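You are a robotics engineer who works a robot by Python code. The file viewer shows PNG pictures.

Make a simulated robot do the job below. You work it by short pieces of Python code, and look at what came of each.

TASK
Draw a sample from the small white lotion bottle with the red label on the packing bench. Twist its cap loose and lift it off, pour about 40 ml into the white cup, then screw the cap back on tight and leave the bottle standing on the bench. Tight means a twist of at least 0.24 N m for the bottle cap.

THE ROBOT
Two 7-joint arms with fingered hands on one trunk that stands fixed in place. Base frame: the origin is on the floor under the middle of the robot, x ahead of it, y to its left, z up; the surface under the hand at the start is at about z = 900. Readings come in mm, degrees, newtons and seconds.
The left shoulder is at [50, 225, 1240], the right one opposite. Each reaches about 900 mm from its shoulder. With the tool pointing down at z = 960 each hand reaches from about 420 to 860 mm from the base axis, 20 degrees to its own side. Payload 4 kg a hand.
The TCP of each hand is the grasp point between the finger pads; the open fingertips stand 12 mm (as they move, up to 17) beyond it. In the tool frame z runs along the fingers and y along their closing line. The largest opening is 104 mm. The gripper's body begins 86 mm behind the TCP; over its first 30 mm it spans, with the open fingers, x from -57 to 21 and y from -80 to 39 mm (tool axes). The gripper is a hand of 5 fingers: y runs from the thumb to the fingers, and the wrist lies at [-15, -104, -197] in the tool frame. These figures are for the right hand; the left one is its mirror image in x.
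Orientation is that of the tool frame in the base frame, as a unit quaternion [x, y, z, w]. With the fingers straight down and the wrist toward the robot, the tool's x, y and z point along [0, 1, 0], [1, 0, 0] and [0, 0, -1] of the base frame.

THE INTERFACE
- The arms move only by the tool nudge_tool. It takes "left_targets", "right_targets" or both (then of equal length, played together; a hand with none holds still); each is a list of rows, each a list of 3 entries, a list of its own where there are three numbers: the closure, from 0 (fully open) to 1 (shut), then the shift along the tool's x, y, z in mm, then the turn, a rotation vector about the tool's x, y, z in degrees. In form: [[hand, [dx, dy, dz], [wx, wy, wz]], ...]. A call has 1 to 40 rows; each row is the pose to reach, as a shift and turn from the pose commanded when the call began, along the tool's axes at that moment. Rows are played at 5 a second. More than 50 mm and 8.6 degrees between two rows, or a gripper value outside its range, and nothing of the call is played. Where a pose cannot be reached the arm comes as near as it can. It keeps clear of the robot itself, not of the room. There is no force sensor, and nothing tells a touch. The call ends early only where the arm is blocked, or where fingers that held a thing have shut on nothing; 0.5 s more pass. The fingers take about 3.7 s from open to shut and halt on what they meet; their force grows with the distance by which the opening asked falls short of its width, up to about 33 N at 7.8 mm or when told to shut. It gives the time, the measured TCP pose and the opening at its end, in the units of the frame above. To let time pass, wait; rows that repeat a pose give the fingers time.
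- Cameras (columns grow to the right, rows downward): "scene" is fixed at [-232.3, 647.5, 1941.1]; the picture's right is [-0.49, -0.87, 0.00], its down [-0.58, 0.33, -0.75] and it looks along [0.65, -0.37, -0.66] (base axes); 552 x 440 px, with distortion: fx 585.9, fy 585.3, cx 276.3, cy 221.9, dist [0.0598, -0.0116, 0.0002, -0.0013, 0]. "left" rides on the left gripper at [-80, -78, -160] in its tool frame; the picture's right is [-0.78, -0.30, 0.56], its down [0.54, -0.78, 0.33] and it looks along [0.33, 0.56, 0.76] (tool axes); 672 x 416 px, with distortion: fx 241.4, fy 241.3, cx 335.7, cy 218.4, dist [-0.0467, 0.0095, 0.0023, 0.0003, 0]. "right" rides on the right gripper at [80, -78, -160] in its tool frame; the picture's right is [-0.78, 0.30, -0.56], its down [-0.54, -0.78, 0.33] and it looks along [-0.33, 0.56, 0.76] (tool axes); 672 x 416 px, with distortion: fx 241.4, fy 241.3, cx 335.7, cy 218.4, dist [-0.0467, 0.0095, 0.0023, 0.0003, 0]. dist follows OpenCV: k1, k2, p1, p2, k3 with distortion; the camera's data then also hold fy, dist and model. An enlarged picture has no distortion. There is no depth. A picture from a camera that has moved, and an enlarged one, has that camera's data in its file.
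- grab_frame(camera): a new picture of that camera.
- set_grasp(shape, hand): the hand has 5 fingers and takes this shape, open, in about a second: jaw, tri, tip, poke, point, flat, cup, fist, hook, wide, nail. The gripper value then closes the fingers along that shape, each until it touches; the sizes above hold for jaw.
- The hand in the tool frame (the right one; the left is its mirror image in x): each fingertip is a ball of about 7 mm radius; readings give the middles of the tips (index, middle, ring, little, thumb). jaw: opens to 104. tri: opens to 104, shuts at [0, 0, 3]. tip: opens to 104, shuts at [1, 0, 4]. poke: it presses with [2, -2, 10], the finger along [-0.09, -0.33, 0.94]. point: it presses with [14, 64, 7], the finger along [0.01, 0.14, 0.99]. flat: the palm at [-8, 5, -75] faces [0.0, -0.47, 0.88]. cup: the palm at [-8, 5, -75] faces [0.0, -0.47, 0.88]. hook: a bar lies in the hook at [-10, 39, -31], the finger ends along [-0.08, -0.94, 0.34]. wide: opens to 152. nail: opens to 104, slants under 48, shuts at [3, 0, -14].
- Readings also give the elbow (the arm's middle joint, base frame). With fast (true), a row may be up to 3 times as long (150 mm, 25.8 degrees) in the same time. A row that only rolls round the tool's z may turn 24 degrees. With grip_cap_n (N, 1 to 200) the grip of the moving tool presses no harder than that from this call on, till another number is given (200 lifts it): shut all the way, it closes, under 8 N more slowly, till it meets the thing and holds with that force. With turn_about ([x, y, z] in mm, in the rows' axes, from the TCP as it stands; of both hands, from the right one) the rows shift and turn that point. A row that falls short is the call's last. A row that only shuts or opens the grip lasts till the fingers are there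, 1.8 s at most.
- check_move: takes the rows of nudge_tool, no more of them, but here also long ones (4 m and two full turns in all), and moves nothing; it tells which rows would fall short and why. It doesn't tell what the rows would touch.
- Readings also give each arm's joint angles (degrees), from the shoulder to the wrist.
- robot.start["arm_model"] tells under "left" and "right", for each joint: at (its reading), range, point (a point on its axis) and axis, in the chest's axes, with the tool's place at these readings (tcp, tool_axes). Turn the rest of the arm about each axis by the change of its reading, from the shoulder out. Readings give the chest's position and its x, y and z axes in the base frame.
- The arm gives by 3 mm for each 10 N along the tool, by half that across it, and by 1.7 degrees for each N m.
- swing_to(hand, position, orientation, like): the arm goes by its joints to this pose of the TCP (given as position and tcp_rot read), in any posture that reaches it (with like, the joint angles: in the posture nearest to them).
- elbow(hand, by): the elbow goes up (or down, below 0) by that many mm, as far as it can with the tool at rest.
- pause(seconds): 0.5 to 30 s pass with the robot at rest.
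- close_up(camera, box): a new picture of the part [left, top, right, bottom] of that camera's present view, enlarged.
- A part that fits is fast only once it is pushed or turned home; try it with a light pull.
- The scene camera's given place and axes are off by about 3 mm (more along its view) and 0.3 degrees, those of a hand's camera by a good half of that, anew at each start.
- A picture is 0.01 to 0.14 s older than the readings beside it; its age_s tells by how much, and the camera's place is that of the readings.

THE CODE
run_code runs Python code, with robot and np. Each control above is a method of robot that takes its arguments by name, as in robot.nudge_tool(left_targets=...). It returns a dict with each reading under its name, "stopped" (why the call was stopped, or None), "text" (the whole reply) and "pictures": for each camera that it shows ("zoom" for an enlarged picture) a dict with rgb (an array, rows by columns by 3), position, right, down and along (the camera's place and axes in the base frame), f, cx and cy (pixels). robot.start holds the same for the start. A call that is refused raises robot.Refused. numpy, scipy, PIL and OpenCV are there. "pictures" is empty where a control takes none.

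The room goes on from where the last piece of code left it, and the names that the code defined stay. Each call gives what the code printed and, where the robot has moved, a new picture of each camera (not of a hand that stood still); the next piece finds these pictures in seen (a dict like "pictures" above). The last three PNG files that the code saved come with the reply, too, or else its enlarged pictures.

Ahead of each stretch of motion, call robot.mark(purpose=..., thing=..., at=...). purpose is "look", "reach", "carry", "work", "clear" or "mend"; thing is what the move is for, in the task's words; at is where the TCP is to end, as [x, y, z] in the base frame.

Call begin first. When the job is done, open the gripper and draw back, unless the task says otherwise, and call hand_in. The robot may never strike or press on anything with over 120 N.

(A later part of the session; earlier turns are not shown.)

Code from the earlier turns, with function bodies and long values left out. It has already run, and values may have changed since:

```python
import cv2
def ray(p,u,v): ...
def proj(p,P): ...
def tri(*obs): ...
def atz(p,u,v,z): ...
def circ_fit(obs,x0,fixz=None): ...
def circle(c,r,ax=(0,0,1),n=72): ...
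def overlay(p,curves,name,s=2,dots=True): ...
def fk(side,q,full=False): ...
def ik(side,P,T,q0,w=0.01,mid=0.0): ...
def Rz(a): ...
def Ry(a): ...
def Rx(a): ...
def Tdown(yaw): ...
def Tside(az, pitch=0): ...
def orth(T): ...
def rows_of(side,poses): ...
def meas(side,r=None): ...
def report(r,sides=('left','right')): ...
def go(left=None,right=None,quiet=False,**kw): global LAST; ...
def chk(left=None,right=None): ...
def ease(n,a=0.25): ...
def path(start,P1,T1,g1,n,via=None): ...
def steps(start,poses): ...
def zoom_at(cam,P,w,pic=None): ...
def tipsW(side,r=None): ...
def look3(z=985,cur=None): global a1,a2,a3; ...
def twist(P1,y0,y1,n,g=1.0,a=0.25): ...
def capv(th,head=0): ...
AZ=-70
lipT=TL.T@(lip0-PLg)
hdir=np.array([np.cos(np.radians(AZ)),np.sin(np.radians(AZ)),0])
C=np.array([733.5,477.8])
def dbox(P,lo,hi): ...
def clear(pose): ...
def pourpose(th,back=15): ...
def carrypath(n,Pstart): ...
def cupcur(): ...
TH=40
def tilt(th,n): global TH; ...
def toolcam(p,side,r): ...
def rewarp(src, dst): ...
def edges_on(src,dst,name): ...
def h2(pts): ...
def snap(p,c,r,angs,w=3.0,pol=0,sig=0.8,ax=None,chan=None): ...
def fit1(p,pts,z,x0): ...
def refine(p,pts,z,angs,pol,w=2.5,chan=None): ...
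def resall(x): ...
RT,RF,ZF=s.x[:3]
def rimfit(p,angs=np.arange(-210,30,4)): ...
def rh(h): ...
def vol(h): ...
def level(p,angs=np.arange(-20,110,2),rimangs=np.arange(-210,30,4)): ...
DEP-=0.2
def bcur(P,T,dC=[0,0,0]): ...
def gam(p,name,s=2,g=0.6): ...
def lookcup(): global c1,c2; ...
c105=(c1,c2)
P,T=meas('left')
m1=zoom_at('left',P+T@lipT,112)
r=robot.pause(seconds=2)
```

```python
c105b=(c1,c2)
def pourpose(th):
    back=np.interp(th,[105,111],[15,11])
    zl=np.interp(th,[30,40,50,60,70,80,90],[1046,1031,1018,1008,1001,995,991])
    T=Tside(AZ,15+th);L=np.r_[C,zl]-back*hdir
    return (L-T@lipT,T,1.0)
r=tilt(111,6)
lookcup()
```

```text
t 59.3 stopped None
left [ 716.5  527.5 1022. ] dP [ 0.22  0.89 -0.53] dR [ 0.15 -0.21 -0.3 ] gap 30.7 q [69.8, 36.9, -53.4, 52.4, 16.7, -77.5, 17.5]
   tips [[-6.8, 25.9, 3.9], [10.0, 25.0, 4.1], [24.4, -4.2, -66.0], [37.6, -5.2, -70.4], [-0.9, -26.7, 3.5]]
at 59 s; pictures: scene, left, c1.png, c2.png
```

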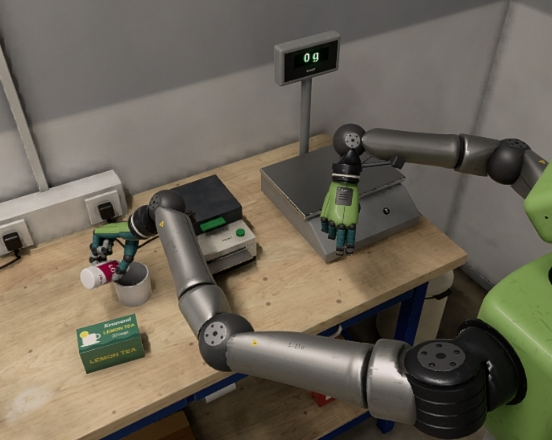

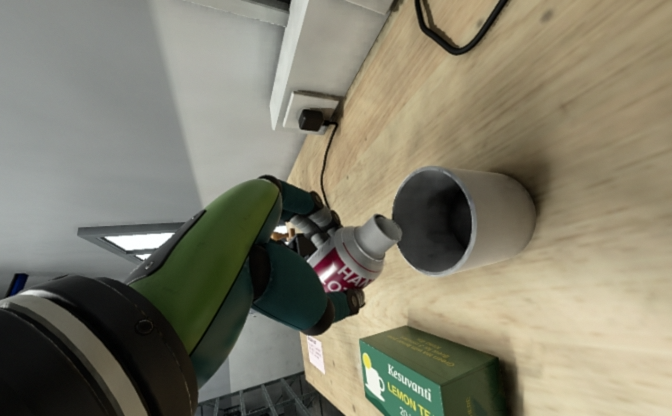

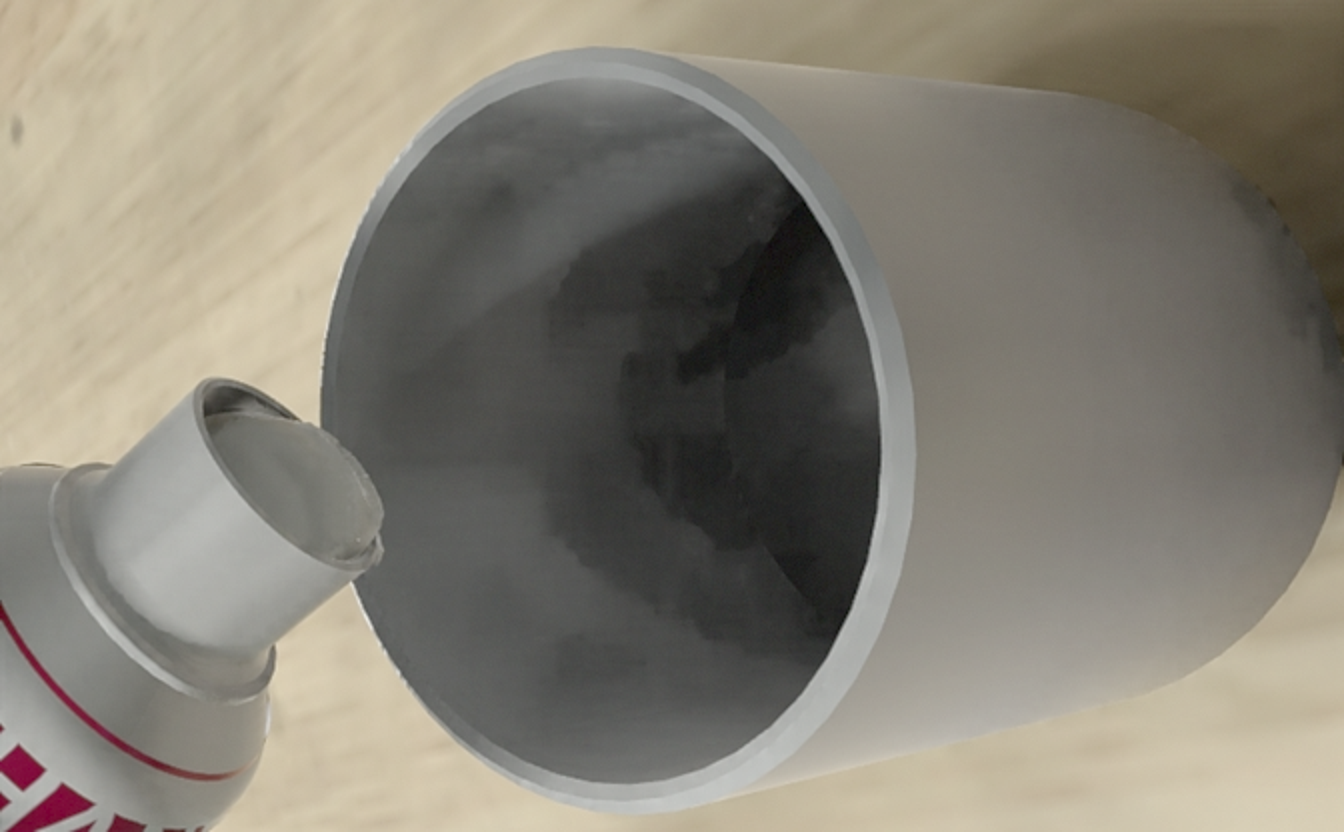

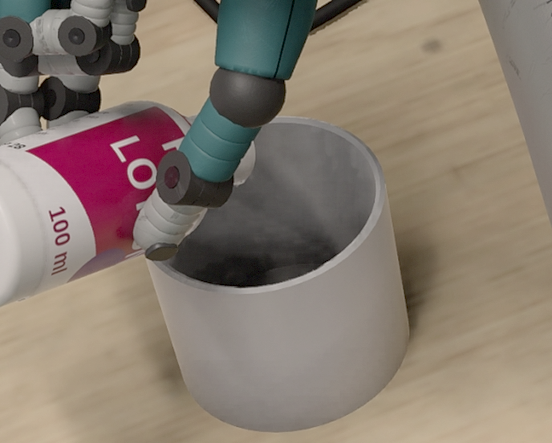

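```python
r=robot.pause(seconds=1);LAST=r;print(r['t'])
lookcup()
```

```text
63.1
at 63 s; pictures: scene, c1.png, c2.png
```

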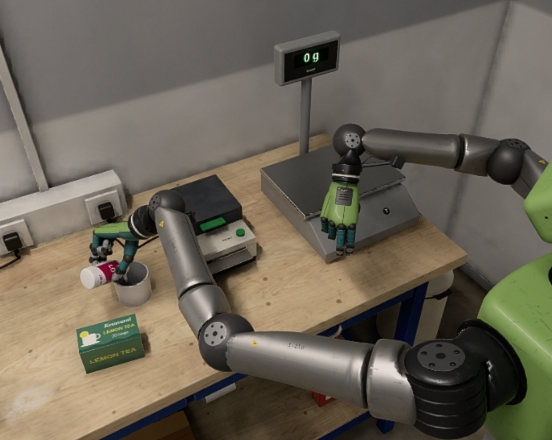

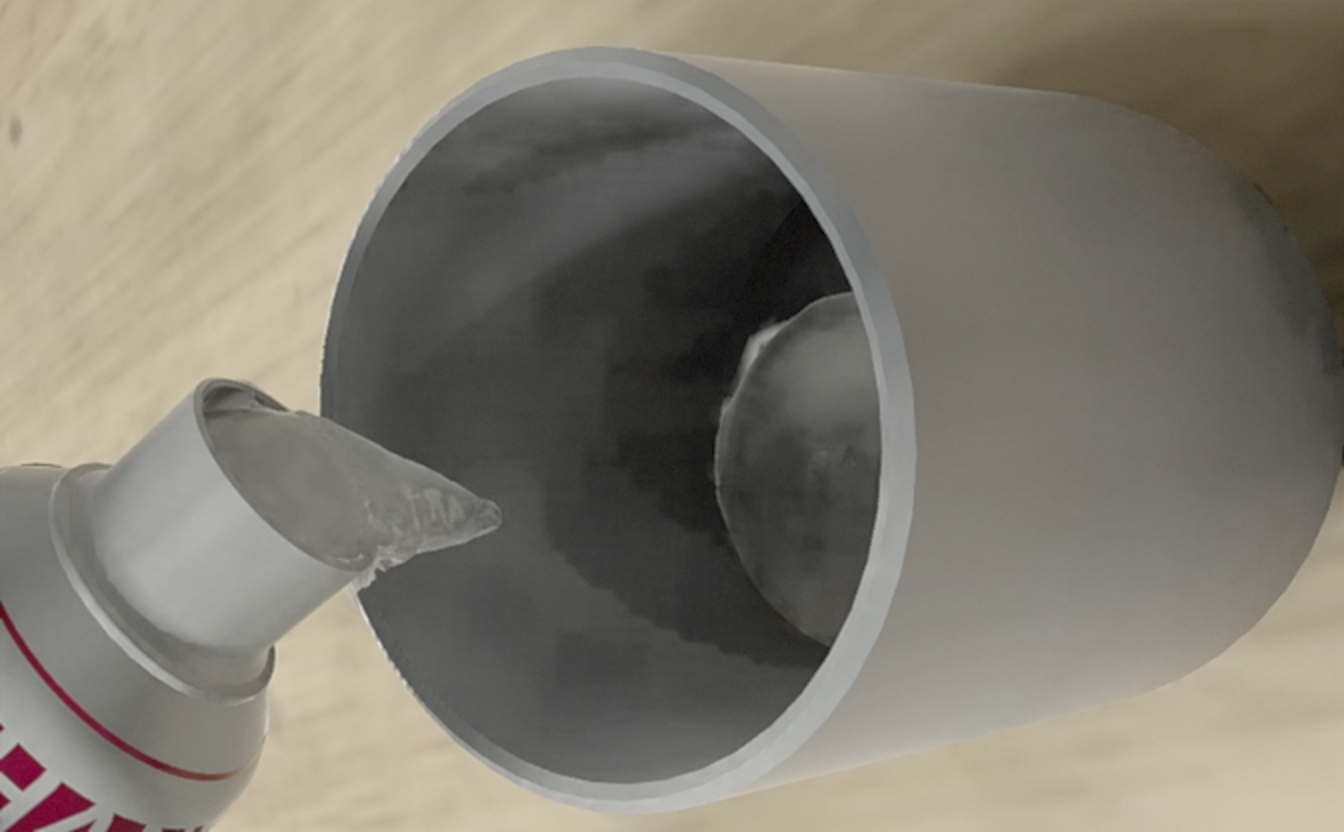

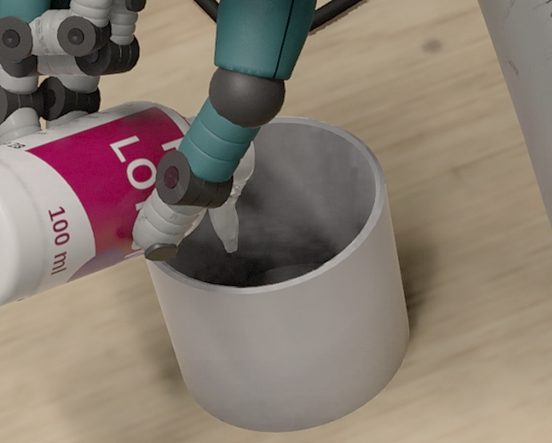

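```python
H=[(63.1,111,c1,c2)]
r=robot.pause(seconds=0.5);LAST=r;print(r['t'])
lookcup();H.append((r['t'],TH,c1,c2))
```

```text
66.5
at 67 s; pictures: scene, c1.png, c2.png
```

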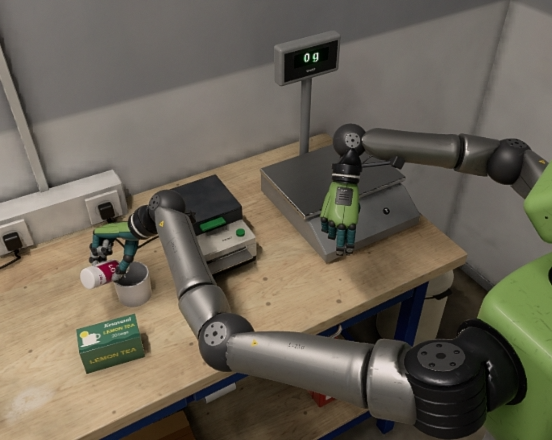

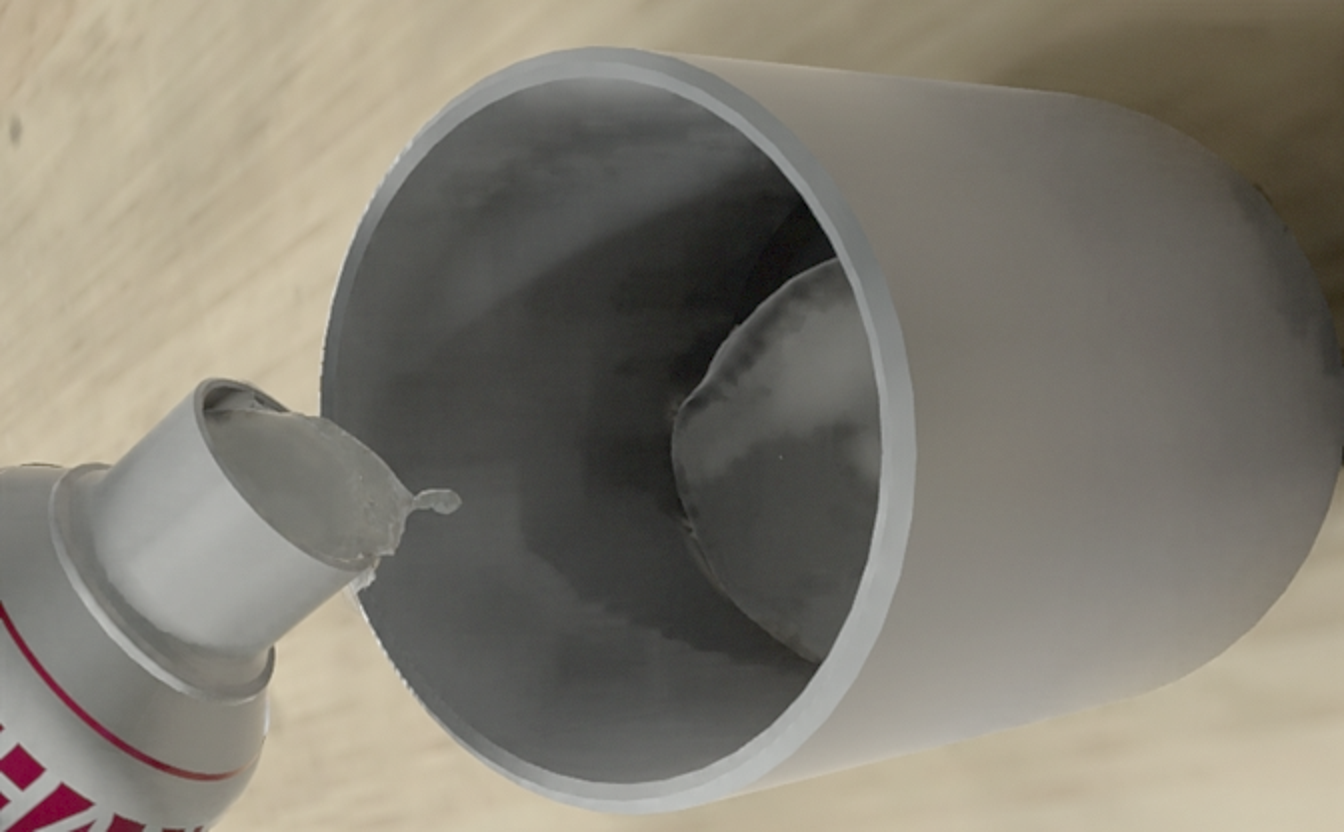

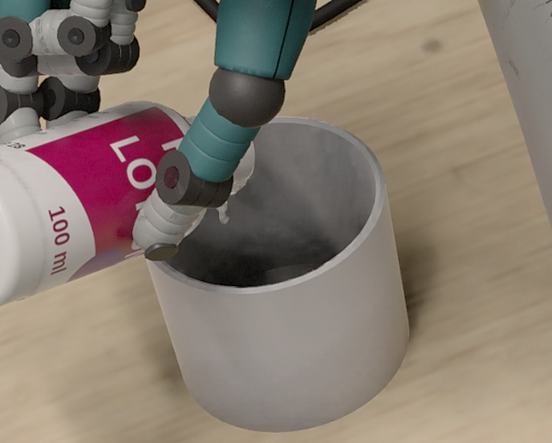

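```python
p1,s1_=H[0][2],H[0][3];p2,s2_=H[1][2],H[1][3]
cc,e=rimfit(p2,np.r_[np.arange(-200,50,4)]);print(cc,e)
def shifted(p,c):
    q=dict(p);q['position']=np.array(p['position'])-np.array(c)+[0,0,DEP];return q   # cup frame: floor centre = origin
SC=np.array([734.09,480.72,969.76])
q1,q2=shifted(p1,cc),shifted(p2,cc)
print('cam',q2['position'])
print('drip',tri((q1,250,257),(shifted(s1_,SC),231,252)),tri((q2,229,250),(shifted(s2_,SC),225,222)))
D=tri((q1,250,257),(shifted(s1_,SC),231,252))[0]
for q,n in ((q1,'h1.png'),(q2,'h2.png')):
    g_=dict(q);g_['rgb']=255*(np.array(q['rgb'])/255)**0.6
    overlay(g_,[circle([0,0,0],35),np.array([[D[0],D[1],z] for z in range(0,80,5)]),circle([D[0],D[1],0],25),circle([D[0],D[1],10],15)],n)
```

```text
[732.6  477.03 971.11] 0.024676044210295345
cam [ -36.   -127.13  199.89]
drip (array([-6.58, 15.45, 59.9 ]), [2.4258712660943464, 2.425871266094345]) (array([-3.91, 13.62, 68.92]), [0.6452577994020426, 0.6452577994020873])
at 67 s; pictures: h1.png, h2.png
```

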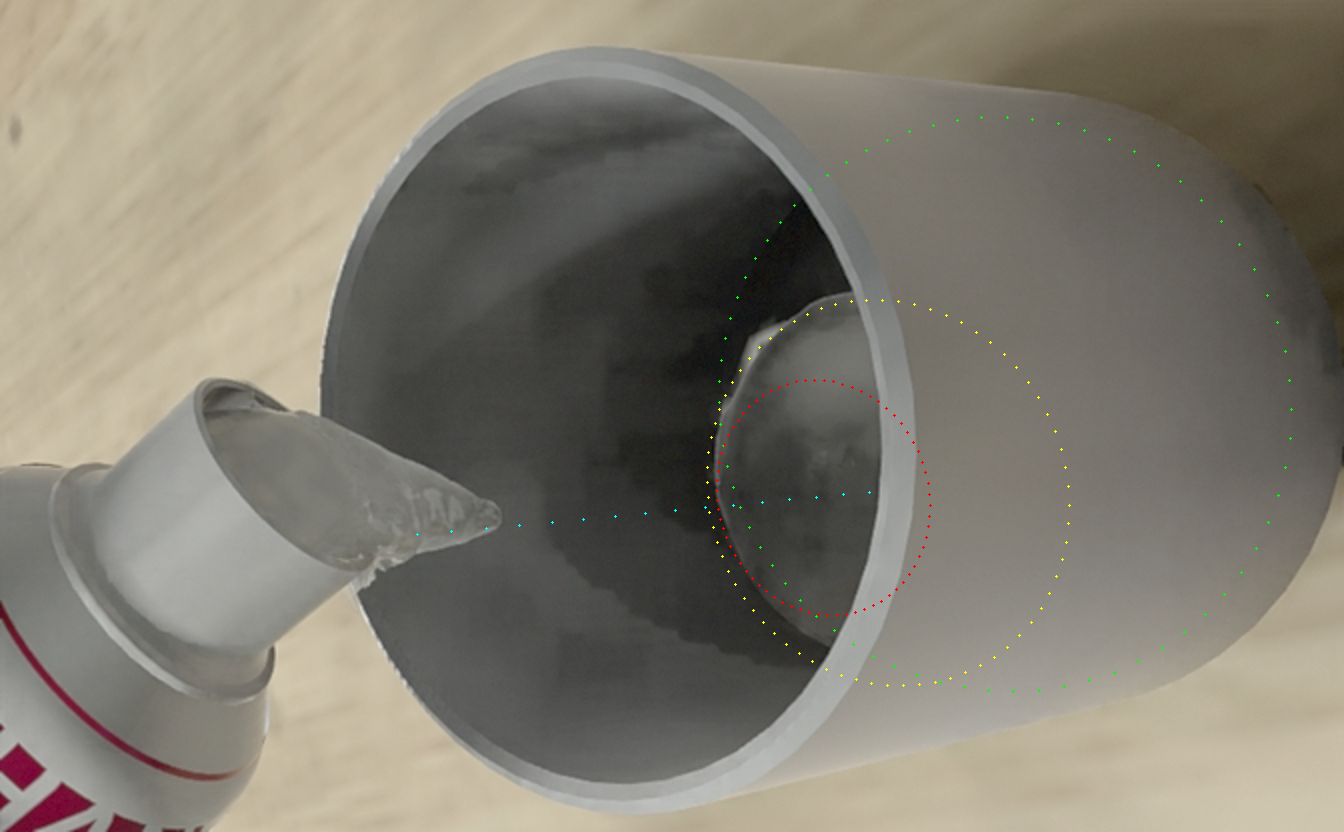

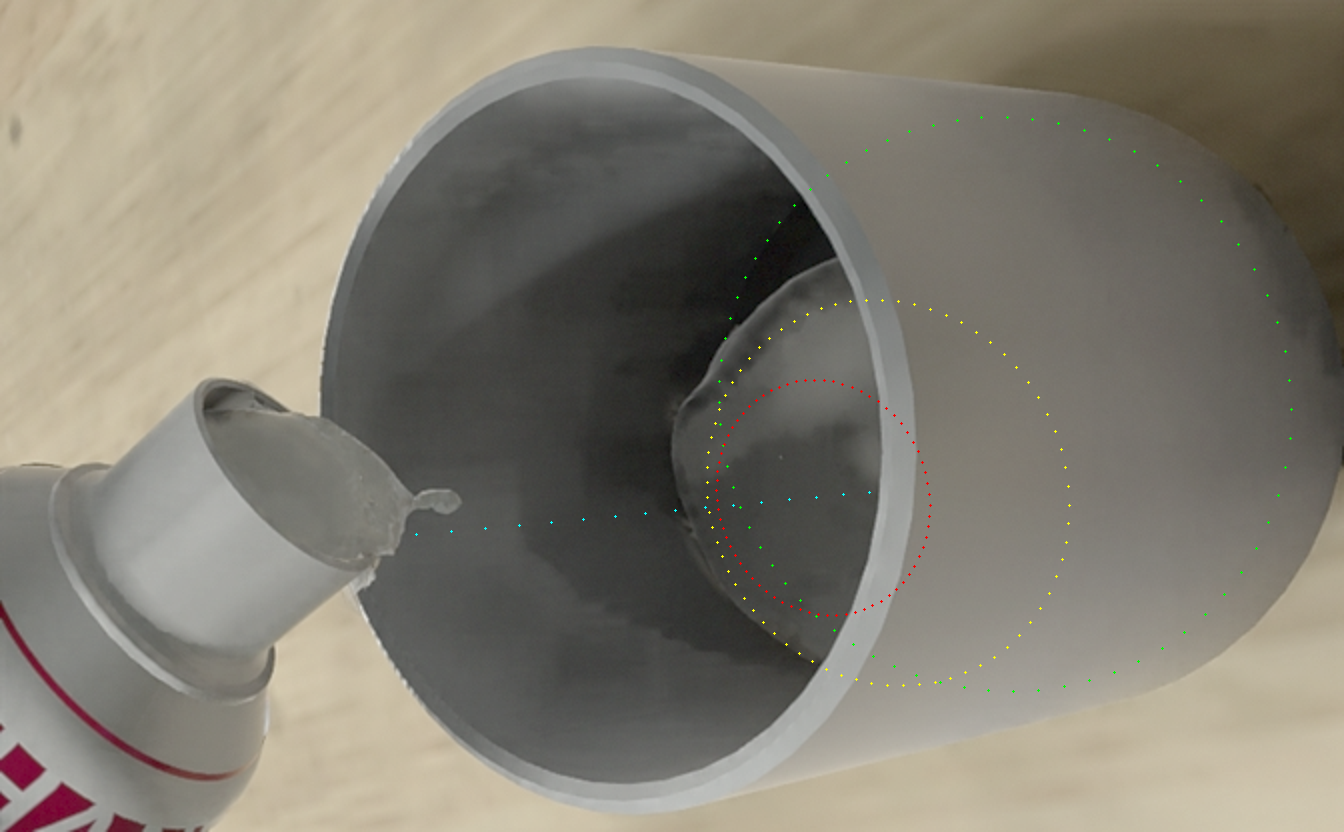

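```python
import os,glob
fs=sorted(glob.glob('*zoom*.png'));print(fs[-8:])
def flow(a,b,boxes):
    out=[]
    for (l,t,rr,bb) in boxes:
        A=cv2.cvtColor(np.array(a)[t:bb,l:rr],cv2.COLOR_RGB2GRAY).astype(np.float32);Bm=cv2.cvtColor(np.array(b)[t:bb,l:rr],cv2.COLOR_RGB2GRAY).astype(np.float32)
        M=np.eye(2,3,dtype=np.float32)
        try:
            c_,M=cv2.findTransformECC(A,Bm,M,cv2.MOTION_TRANSLATION,(3,200,1e-7),None,3);out.append(np.round(M[:,2],3).tolist())
        except Exception as e: out.append(None)
    return out
bx=[(170,10,300,100),(330,10,450,90),(200,330,420,415),(0,300,140,415),(500,10,672,130),(500,280,672,400)]
print([[round(x,3) for x in v] for v in flow(p1['rgb'],p2['rgb'],bx)])
print([[round(x,3) for x in v] for v in flow(c105[0]['rgb'],c105b[0]['rgb'],bx)])
print(p1['cx'],p2['cx'],p1['cy'],p2['cy'],c105[0]['cx'],c105b[0]['cx'],c105[0]['cy'],c105b[0]['cy'])
```

```text
[]
[[0.37, -0.145], [0.032, 0.053], [0.047, -0.056], [-0.015, 0.016], [-0.015, 0.037], [0.096, -0.084]]
[[-2.093, 0.86], [-2.135, 0.713], [-2.36, 1.628], [-0.787, 2.32], [-2.053, 1.021], [-1.542, 1.16]]
-32.8 -32.8 205.7 205.7 -36.8 -37.8 207.6 210.1
at 67 s; pictures: none, as the robot has not moved
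```

```python
r=robot.pause(seconds=0.5);LAST=r;print(r['t'])
lookcup();H.append((r['t'],TH,c1,c2))
```

```text
69.8
at 70 s; pictures: scene, c1.png, c2.png
```

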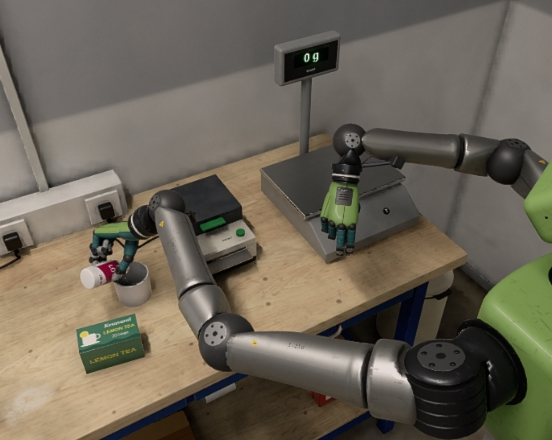

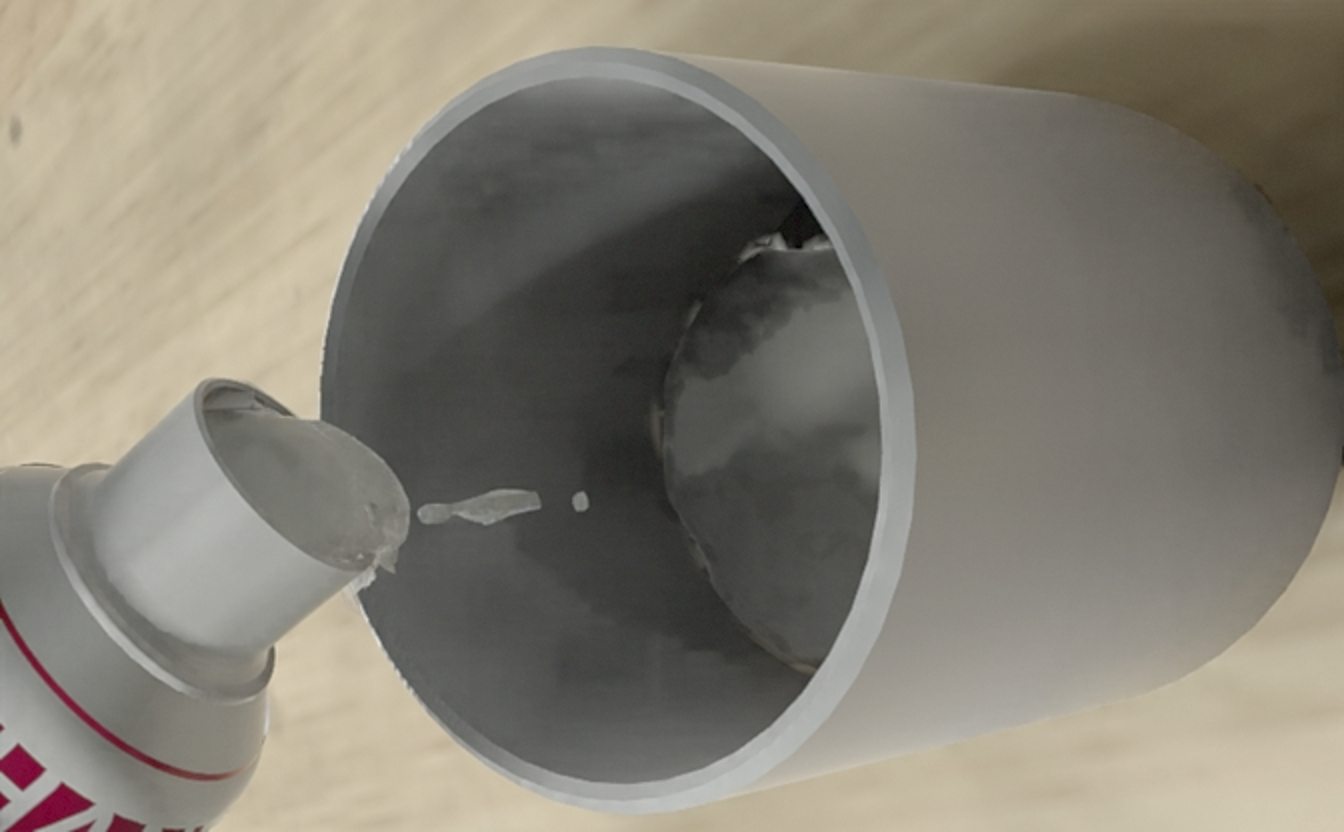

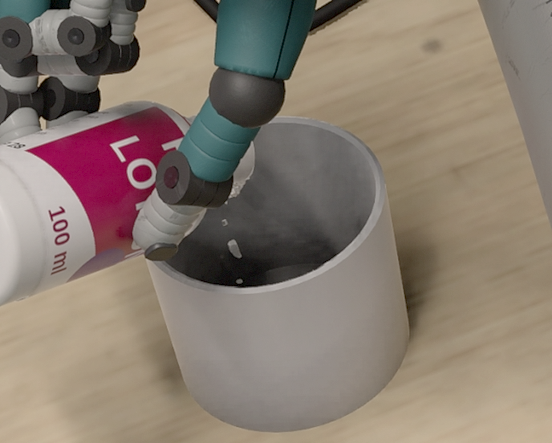

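```python
def wallpt(q,u,v):
    o,d=ray(q,u,v);rr=RF
    for i in range(3):
        a=d[:2]@d[:2];b=o[:2]@d[:2];c_=o[:2]@o[:2]-rr**2;t=(-b+np.sqrt(max(b*b-a*c_,0)))/a;P=o+t*d;rr=rh(P[2])
    return round(float(np.degrees(np.arctan2(P[1],P[0])))),round(float(P[2]),1)
q3=shifted(H[2][2],cc)
print([wallpt(q3,*p) for p in h2([(770,245),(740,262),(700,305),(675,355),(664,420),(672,490),(700,560),(740,618),(780,652),(810,668)])])
print([wallpt(q2,*p) for p in h2([(738,328),(705,378),(678,410),(672,450),(685,515),(720,588),(770,635),(815,660)])])
print([wallpt(q1,*p) for p in h2([(770,330),(735,390),(716,450),(722,520),(750,585),(790,622),(828,645)])])
for q,pts in ((q1,[(853,293),(820,299),(790,318)]),(q2,[(834,260),(790,280),(750,315)]),(q3,[(830,248),(790,250)])):
    print([atz(q,*p,2.5).round(1).tolist() for p in h2(pts)])
```

```text
[(31, -1.1), (36, 2.6), (47, 6.7), (58, 9.1), (73, 10.7), (89, 11.6), (106, 12.1), (122, 12.8), (133, 12.7), (140, 11.9)]
[(52, -1.9), (64, 2.9), (71, 8.0), (80, 9.8), (95, 10.8), (114, 11.8), (128, 10.9), (138, 9.3)]
[(53, -8.4), (67, -3.0), (81, 1.6), (97, 4.5), (114, 6.4), (125, 5.5), (134, 4.1)]
[[17.8, 6.6, 2.5], [18.9, 11.2, 2.5], [18.3, 16.3, 2.5]]
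[[22.9, 7.6, 2.5], [23.0, 14.4, 2.5], [21.0, 21.8, 2.5]]
[[24.6, 7.5, 2.5], [26.8, 13.0, 2.5]]
at 70 s; pictures: none, as the robot has not moved
```

```python
r=robot.pause(seconds=1.5);LAST=r;print(r['t'])
lookcup();H.append((r['t'],TH,c1,c2))
```

```text
74.1
at 74 s; pictures: scene, c1.png, c2.png
```

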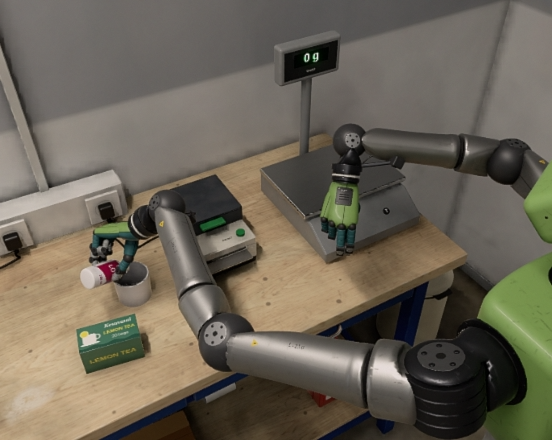

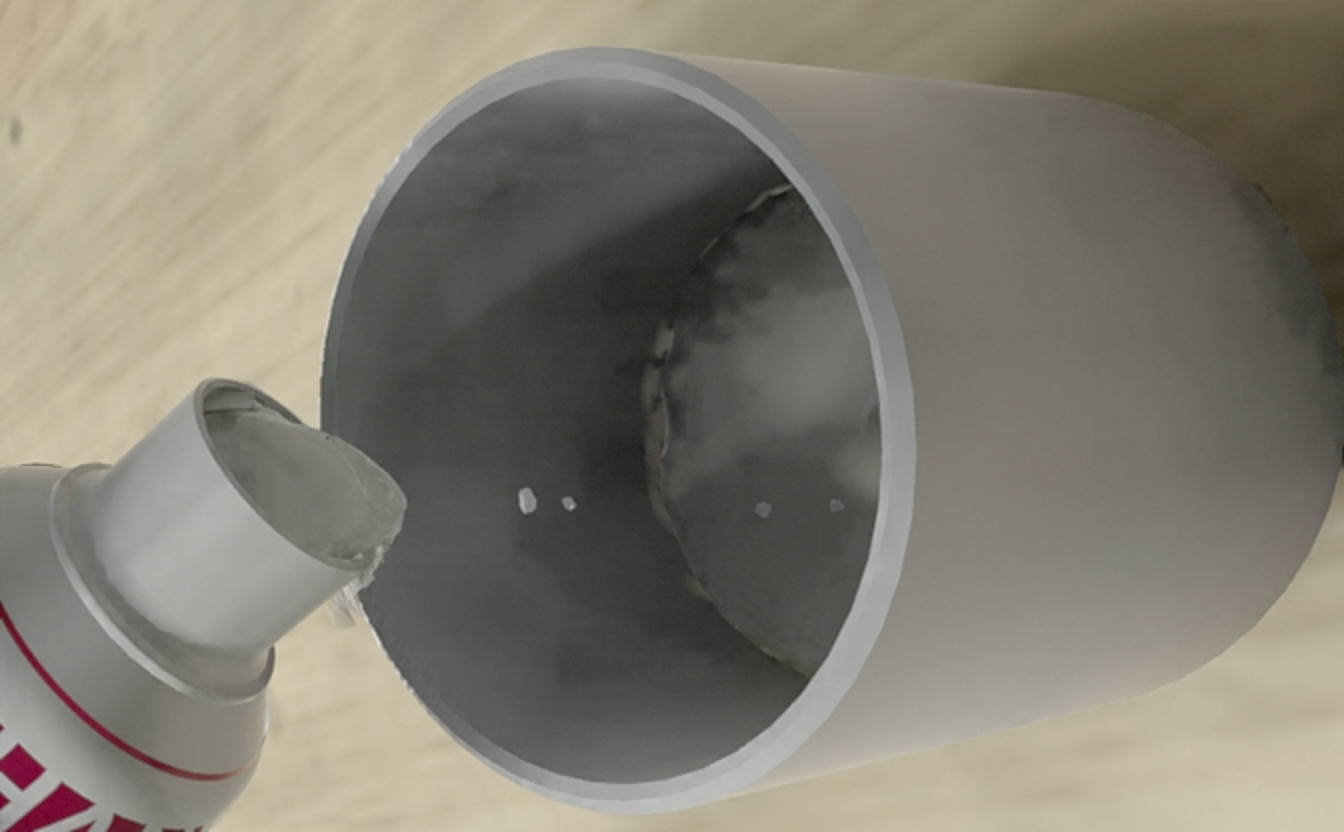

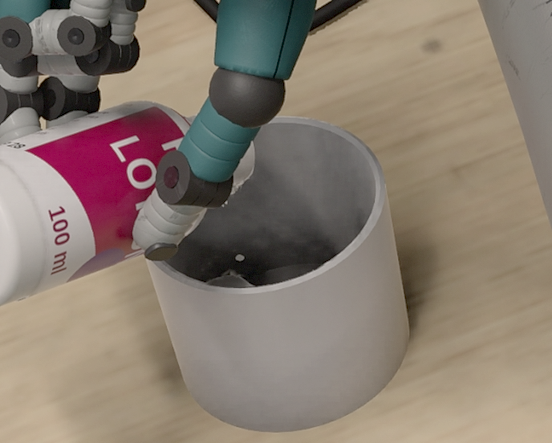

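```python
q4=shifted(H[3][2],cc);s4=shifted(H[3][3],SC)
print([wallpt(q4,*p) for p in h2([(790,187),(755,207),(720,240),(690,285),(672,340),(665,420),(665,490),(695,565),(740,630),(780,660),(805,675)])])
print([wallpt(s4,*p) for p in [(208,282),(220,276),(235,276),(246,281),(252,286)]])
gam(H[3][3],'c2.png',2,0.5)
xx,yy=np.meshgrid(np.arange(-35,35.1,.5),np.arange(-35,35.1,.5));ins=np.hypot(xx,yy)<35.1
for Rr in (31,34,37,40,43):
    d=np.maximum(Rr-np.hypot(xx+5,yy-14),0)
    print(Rr,[round((np.minimum(np.sqrt(2*Bb*d),hm)*ins).sum()*.25/1000,1) for Bb,hm in ((4,12),(4.5,14),(5,20))])
```

```text
[(14, 4.2), (21, 7.0), (30, 8.8), (42, 10.0), (55, 10.2), (73, 10.5), (89, 12.8), (107, 13.4), (125, 14.7), (136, 14.3), (142, 14.3)]
[(31, 9.4), (22, 7.7), (14, 3.5), (8, -1.2), (6, -4.7)]
31 [np.float64(21.5), np.float64(23.4), np.float64(24.9)]
34 [np.float64(25.3), np.float64(27.6), np.float64(29.8)]
37 [np.float64(29.0), np.float64(31.9), np.float64(34.8)]
40 [np.float64(32.5), np.float64(36.1), np.float64(40.0)]
43 [np.float64(35.8), np.float64(40.0), np.float64(45.2)]
at 74 s; pictures: c2.png
```

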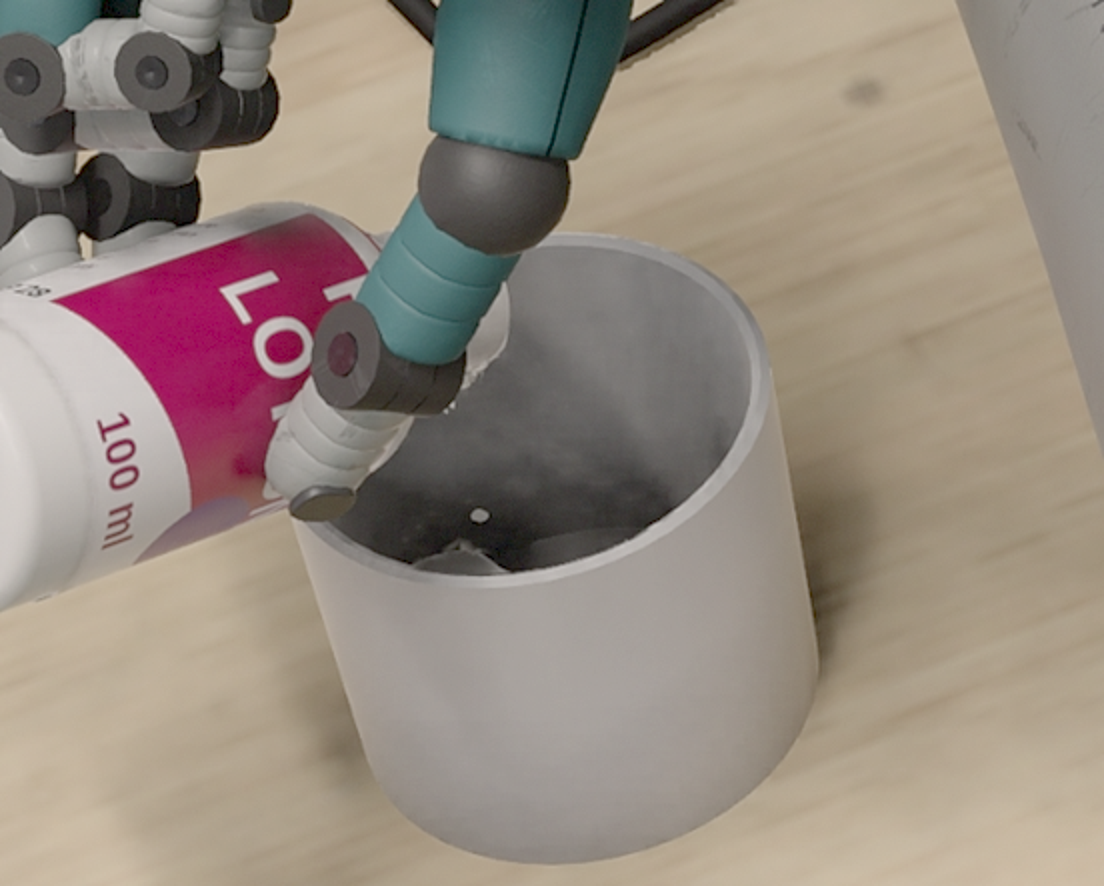

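```python
r=robot.pause(seconds=0.5);LAST=r;print(r['t'])
lookcup();H.append((r['t'],TH,c1,c2));gam(c2,'c2.png',2,0.5)
```

```text
76.3
at 76 s; pictures: scene, right, c1.png, c2.png
```

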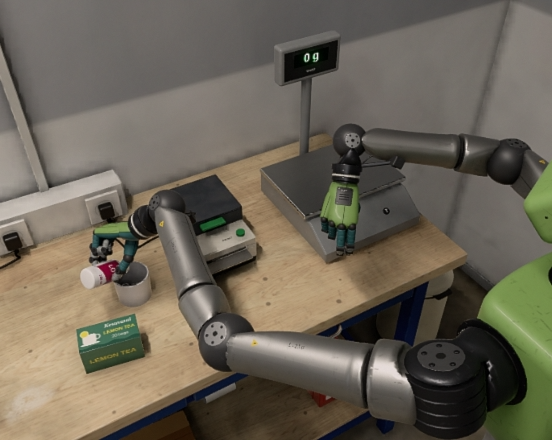

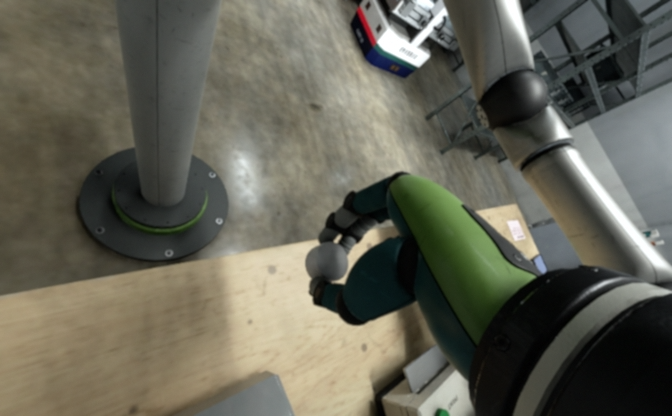

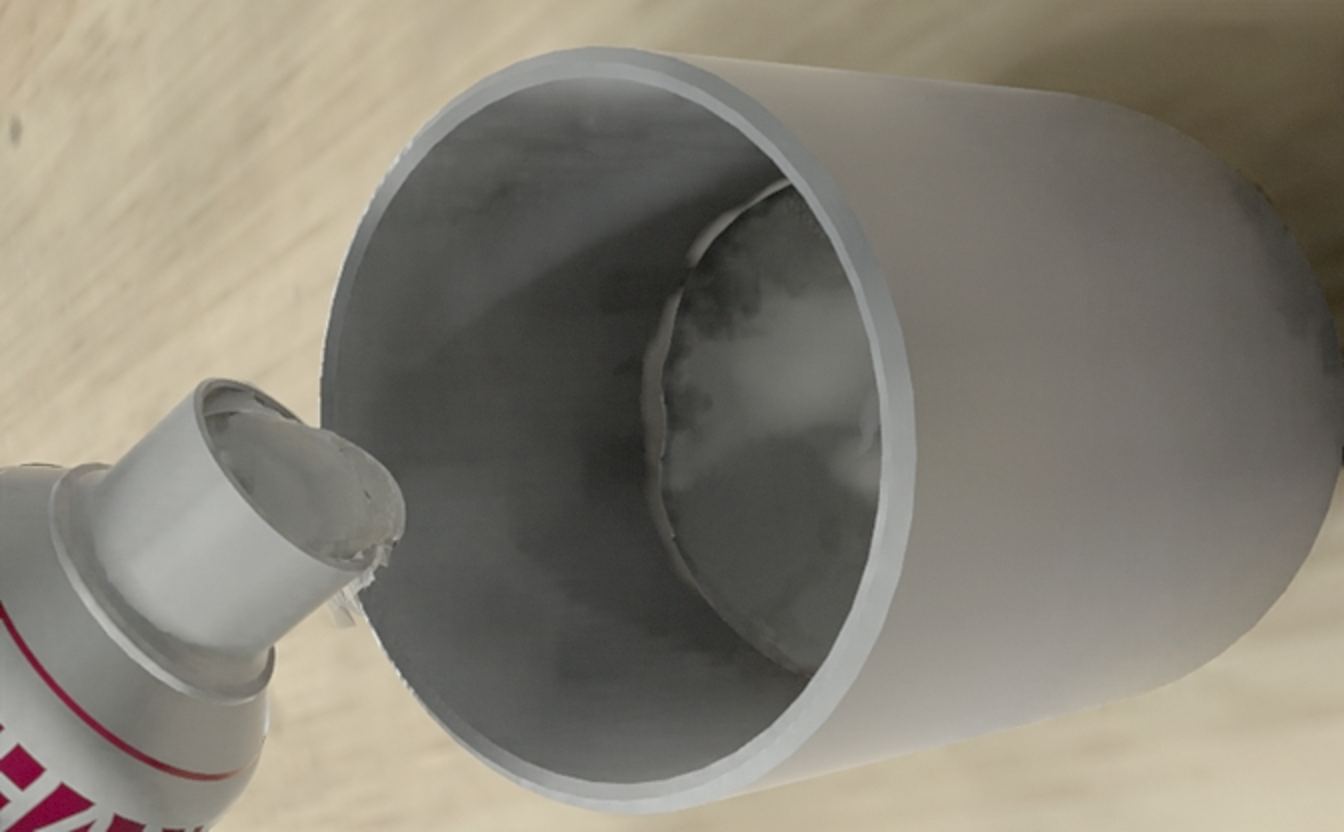

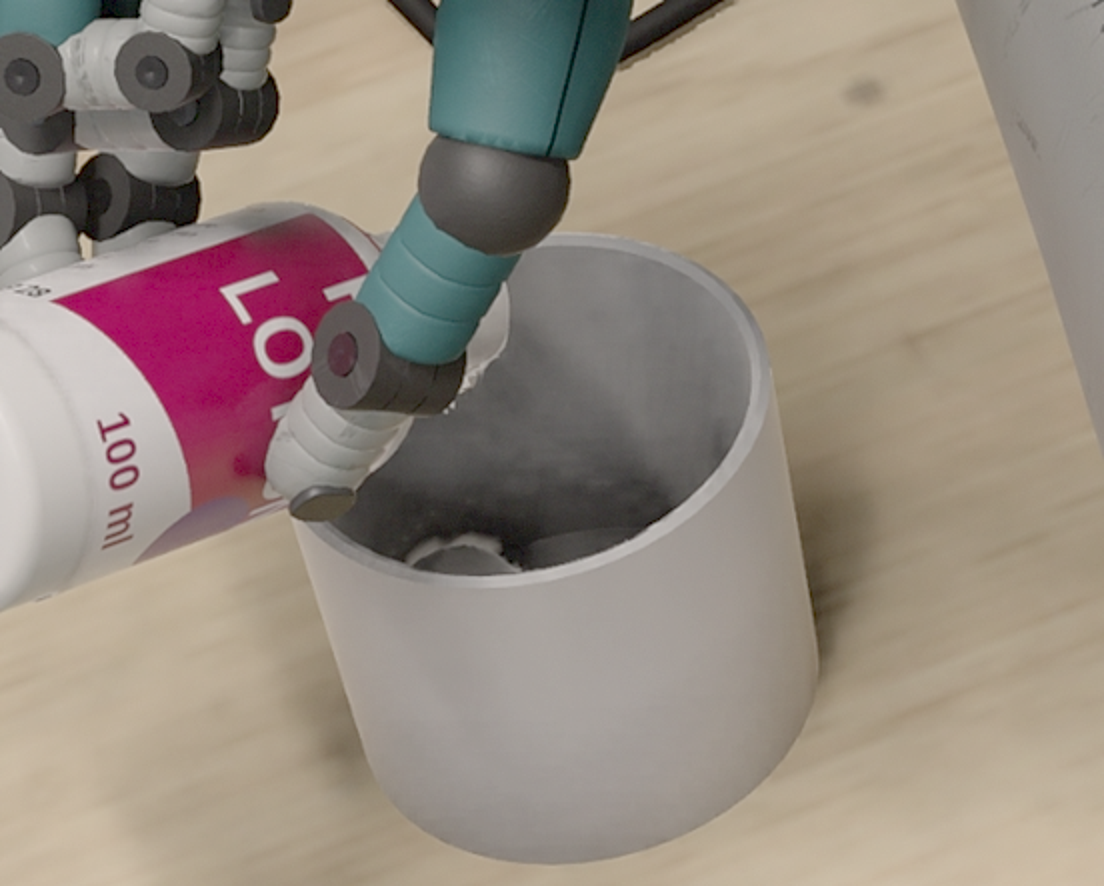

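```python
r=tilt(113.5,4)
r=robot.pause(seconds=2);LAST=r;print(r['t'])
lookcup();H.append((r['t'],TH,c1,c2));gam(c2,'c2.png',2,0.5)
```

```text
t 77.3 stopped None
left [ 716.3  525.9 1024.3] dP [-0.46  0.61  0.02] dR [-0.05  0.04 -0.15] gap 30.7 q [70.3, 36.2, -54.5, 51.9, 15.1, -78.3, 17.1]
   tips [[-6.8, 25.9, 3.9], [10.0, 25.0, 4.1], [24.4, -4.2, -66.0], [37.6, -5.2, -70.4], [-0.9, -26.7, 3.5]]
79.3
at 79 s; pictures: scene, c1.png, c2.png
```

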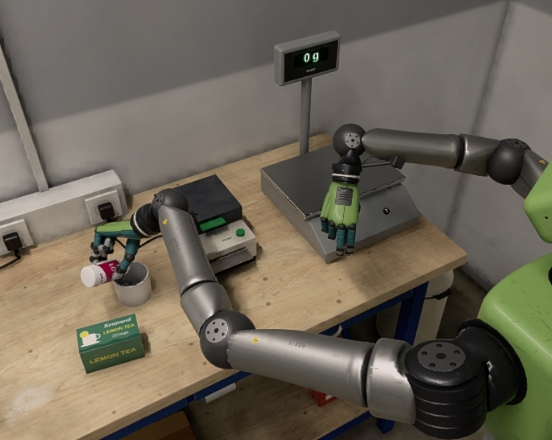

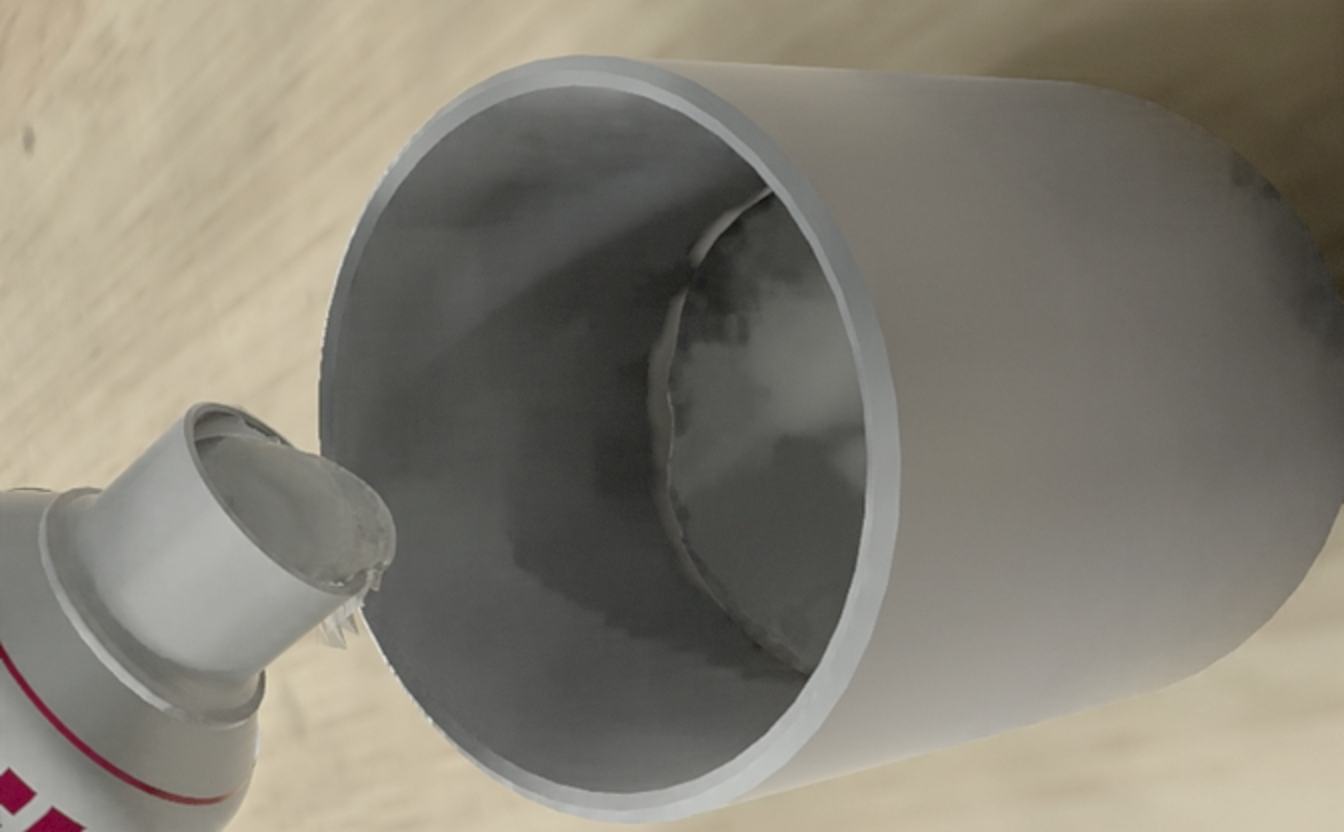

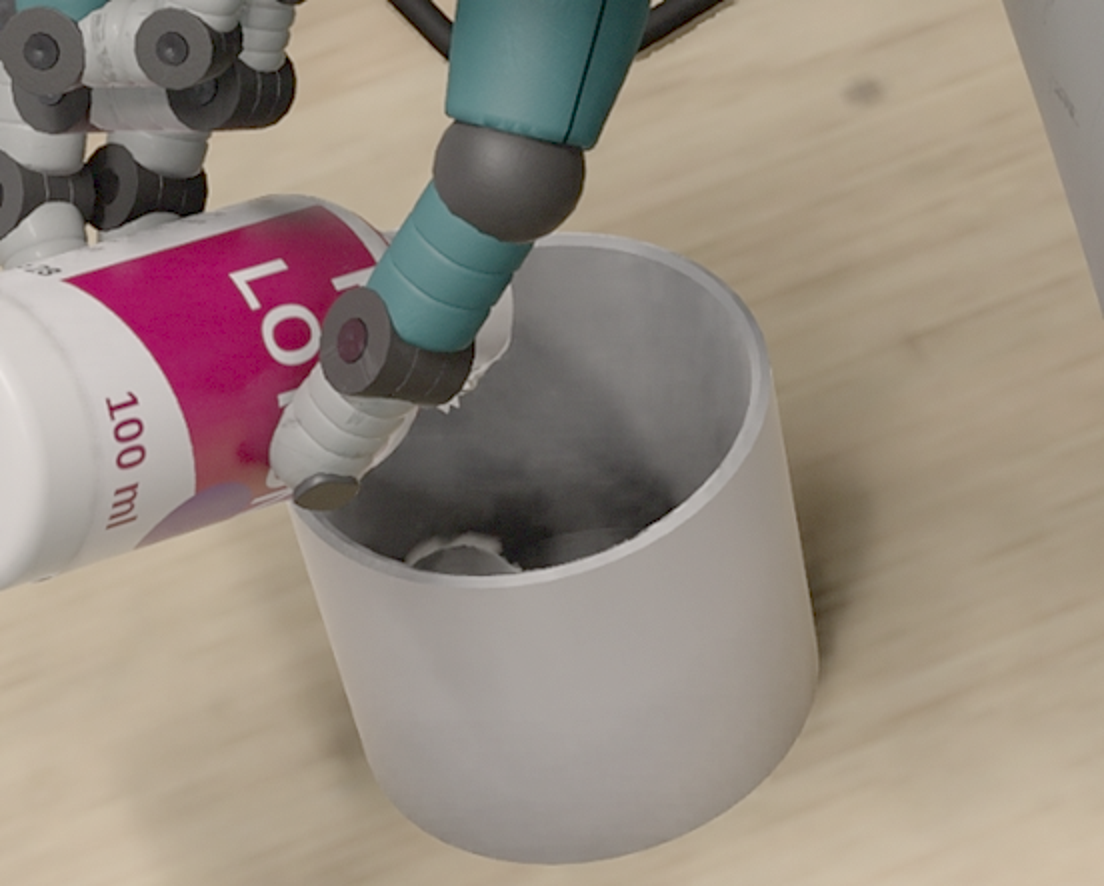

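```python
r=tilt(88,6)
lookcup();H.append((r['t'],TH,c1,c2));gam(c1,'d1.png')
r=tilt(68,5)
lookcup();H.append((r['t'],TH,c1,c2))
e1=zoom_at('left',[*C,925],130);gam(H[-2][2],'d1.png');gam(c1,'d2.png');gam(e1,'d3.png',2,0.8)
```

```text
t 80.8 stopped None
left [ 711.2  540.9 1004.8] dP [-0.6  2.  -0.1] dR [ 0.21 -0.09 -0.18] gap 30.7 q [65.3, 42.3, -40.9, 52.6, 33.0, -70.1, 15.5]
   tips [[-6.8, 25.9, 3.9], [10.0, 25.0, 4.1], [24.4, -4.2, -66.0], [37.6, -5.2, -70.4], [-0.9, -26.7, 3.5]]
t 83.1 stopped None
left [711.1 541.4 997.5] dP [-0.2   1.11 -0.16] dR [ 0.19 -0.12  0.24] gap 30.7 q [61.4, 44.5, -30.3, 48.9, 48.8, -65.0, 11.2]
   tips [[-6.8, 25.9, 3.9], [10.0, 25.0, 4.1], [24.4, -4.2, -66.0], [37.6, -5.2, -70.4], [-0.9, -26.7, 3.5]]
at 84 s; pictures: scene, left, d1.png, d2.png, d3.png
```

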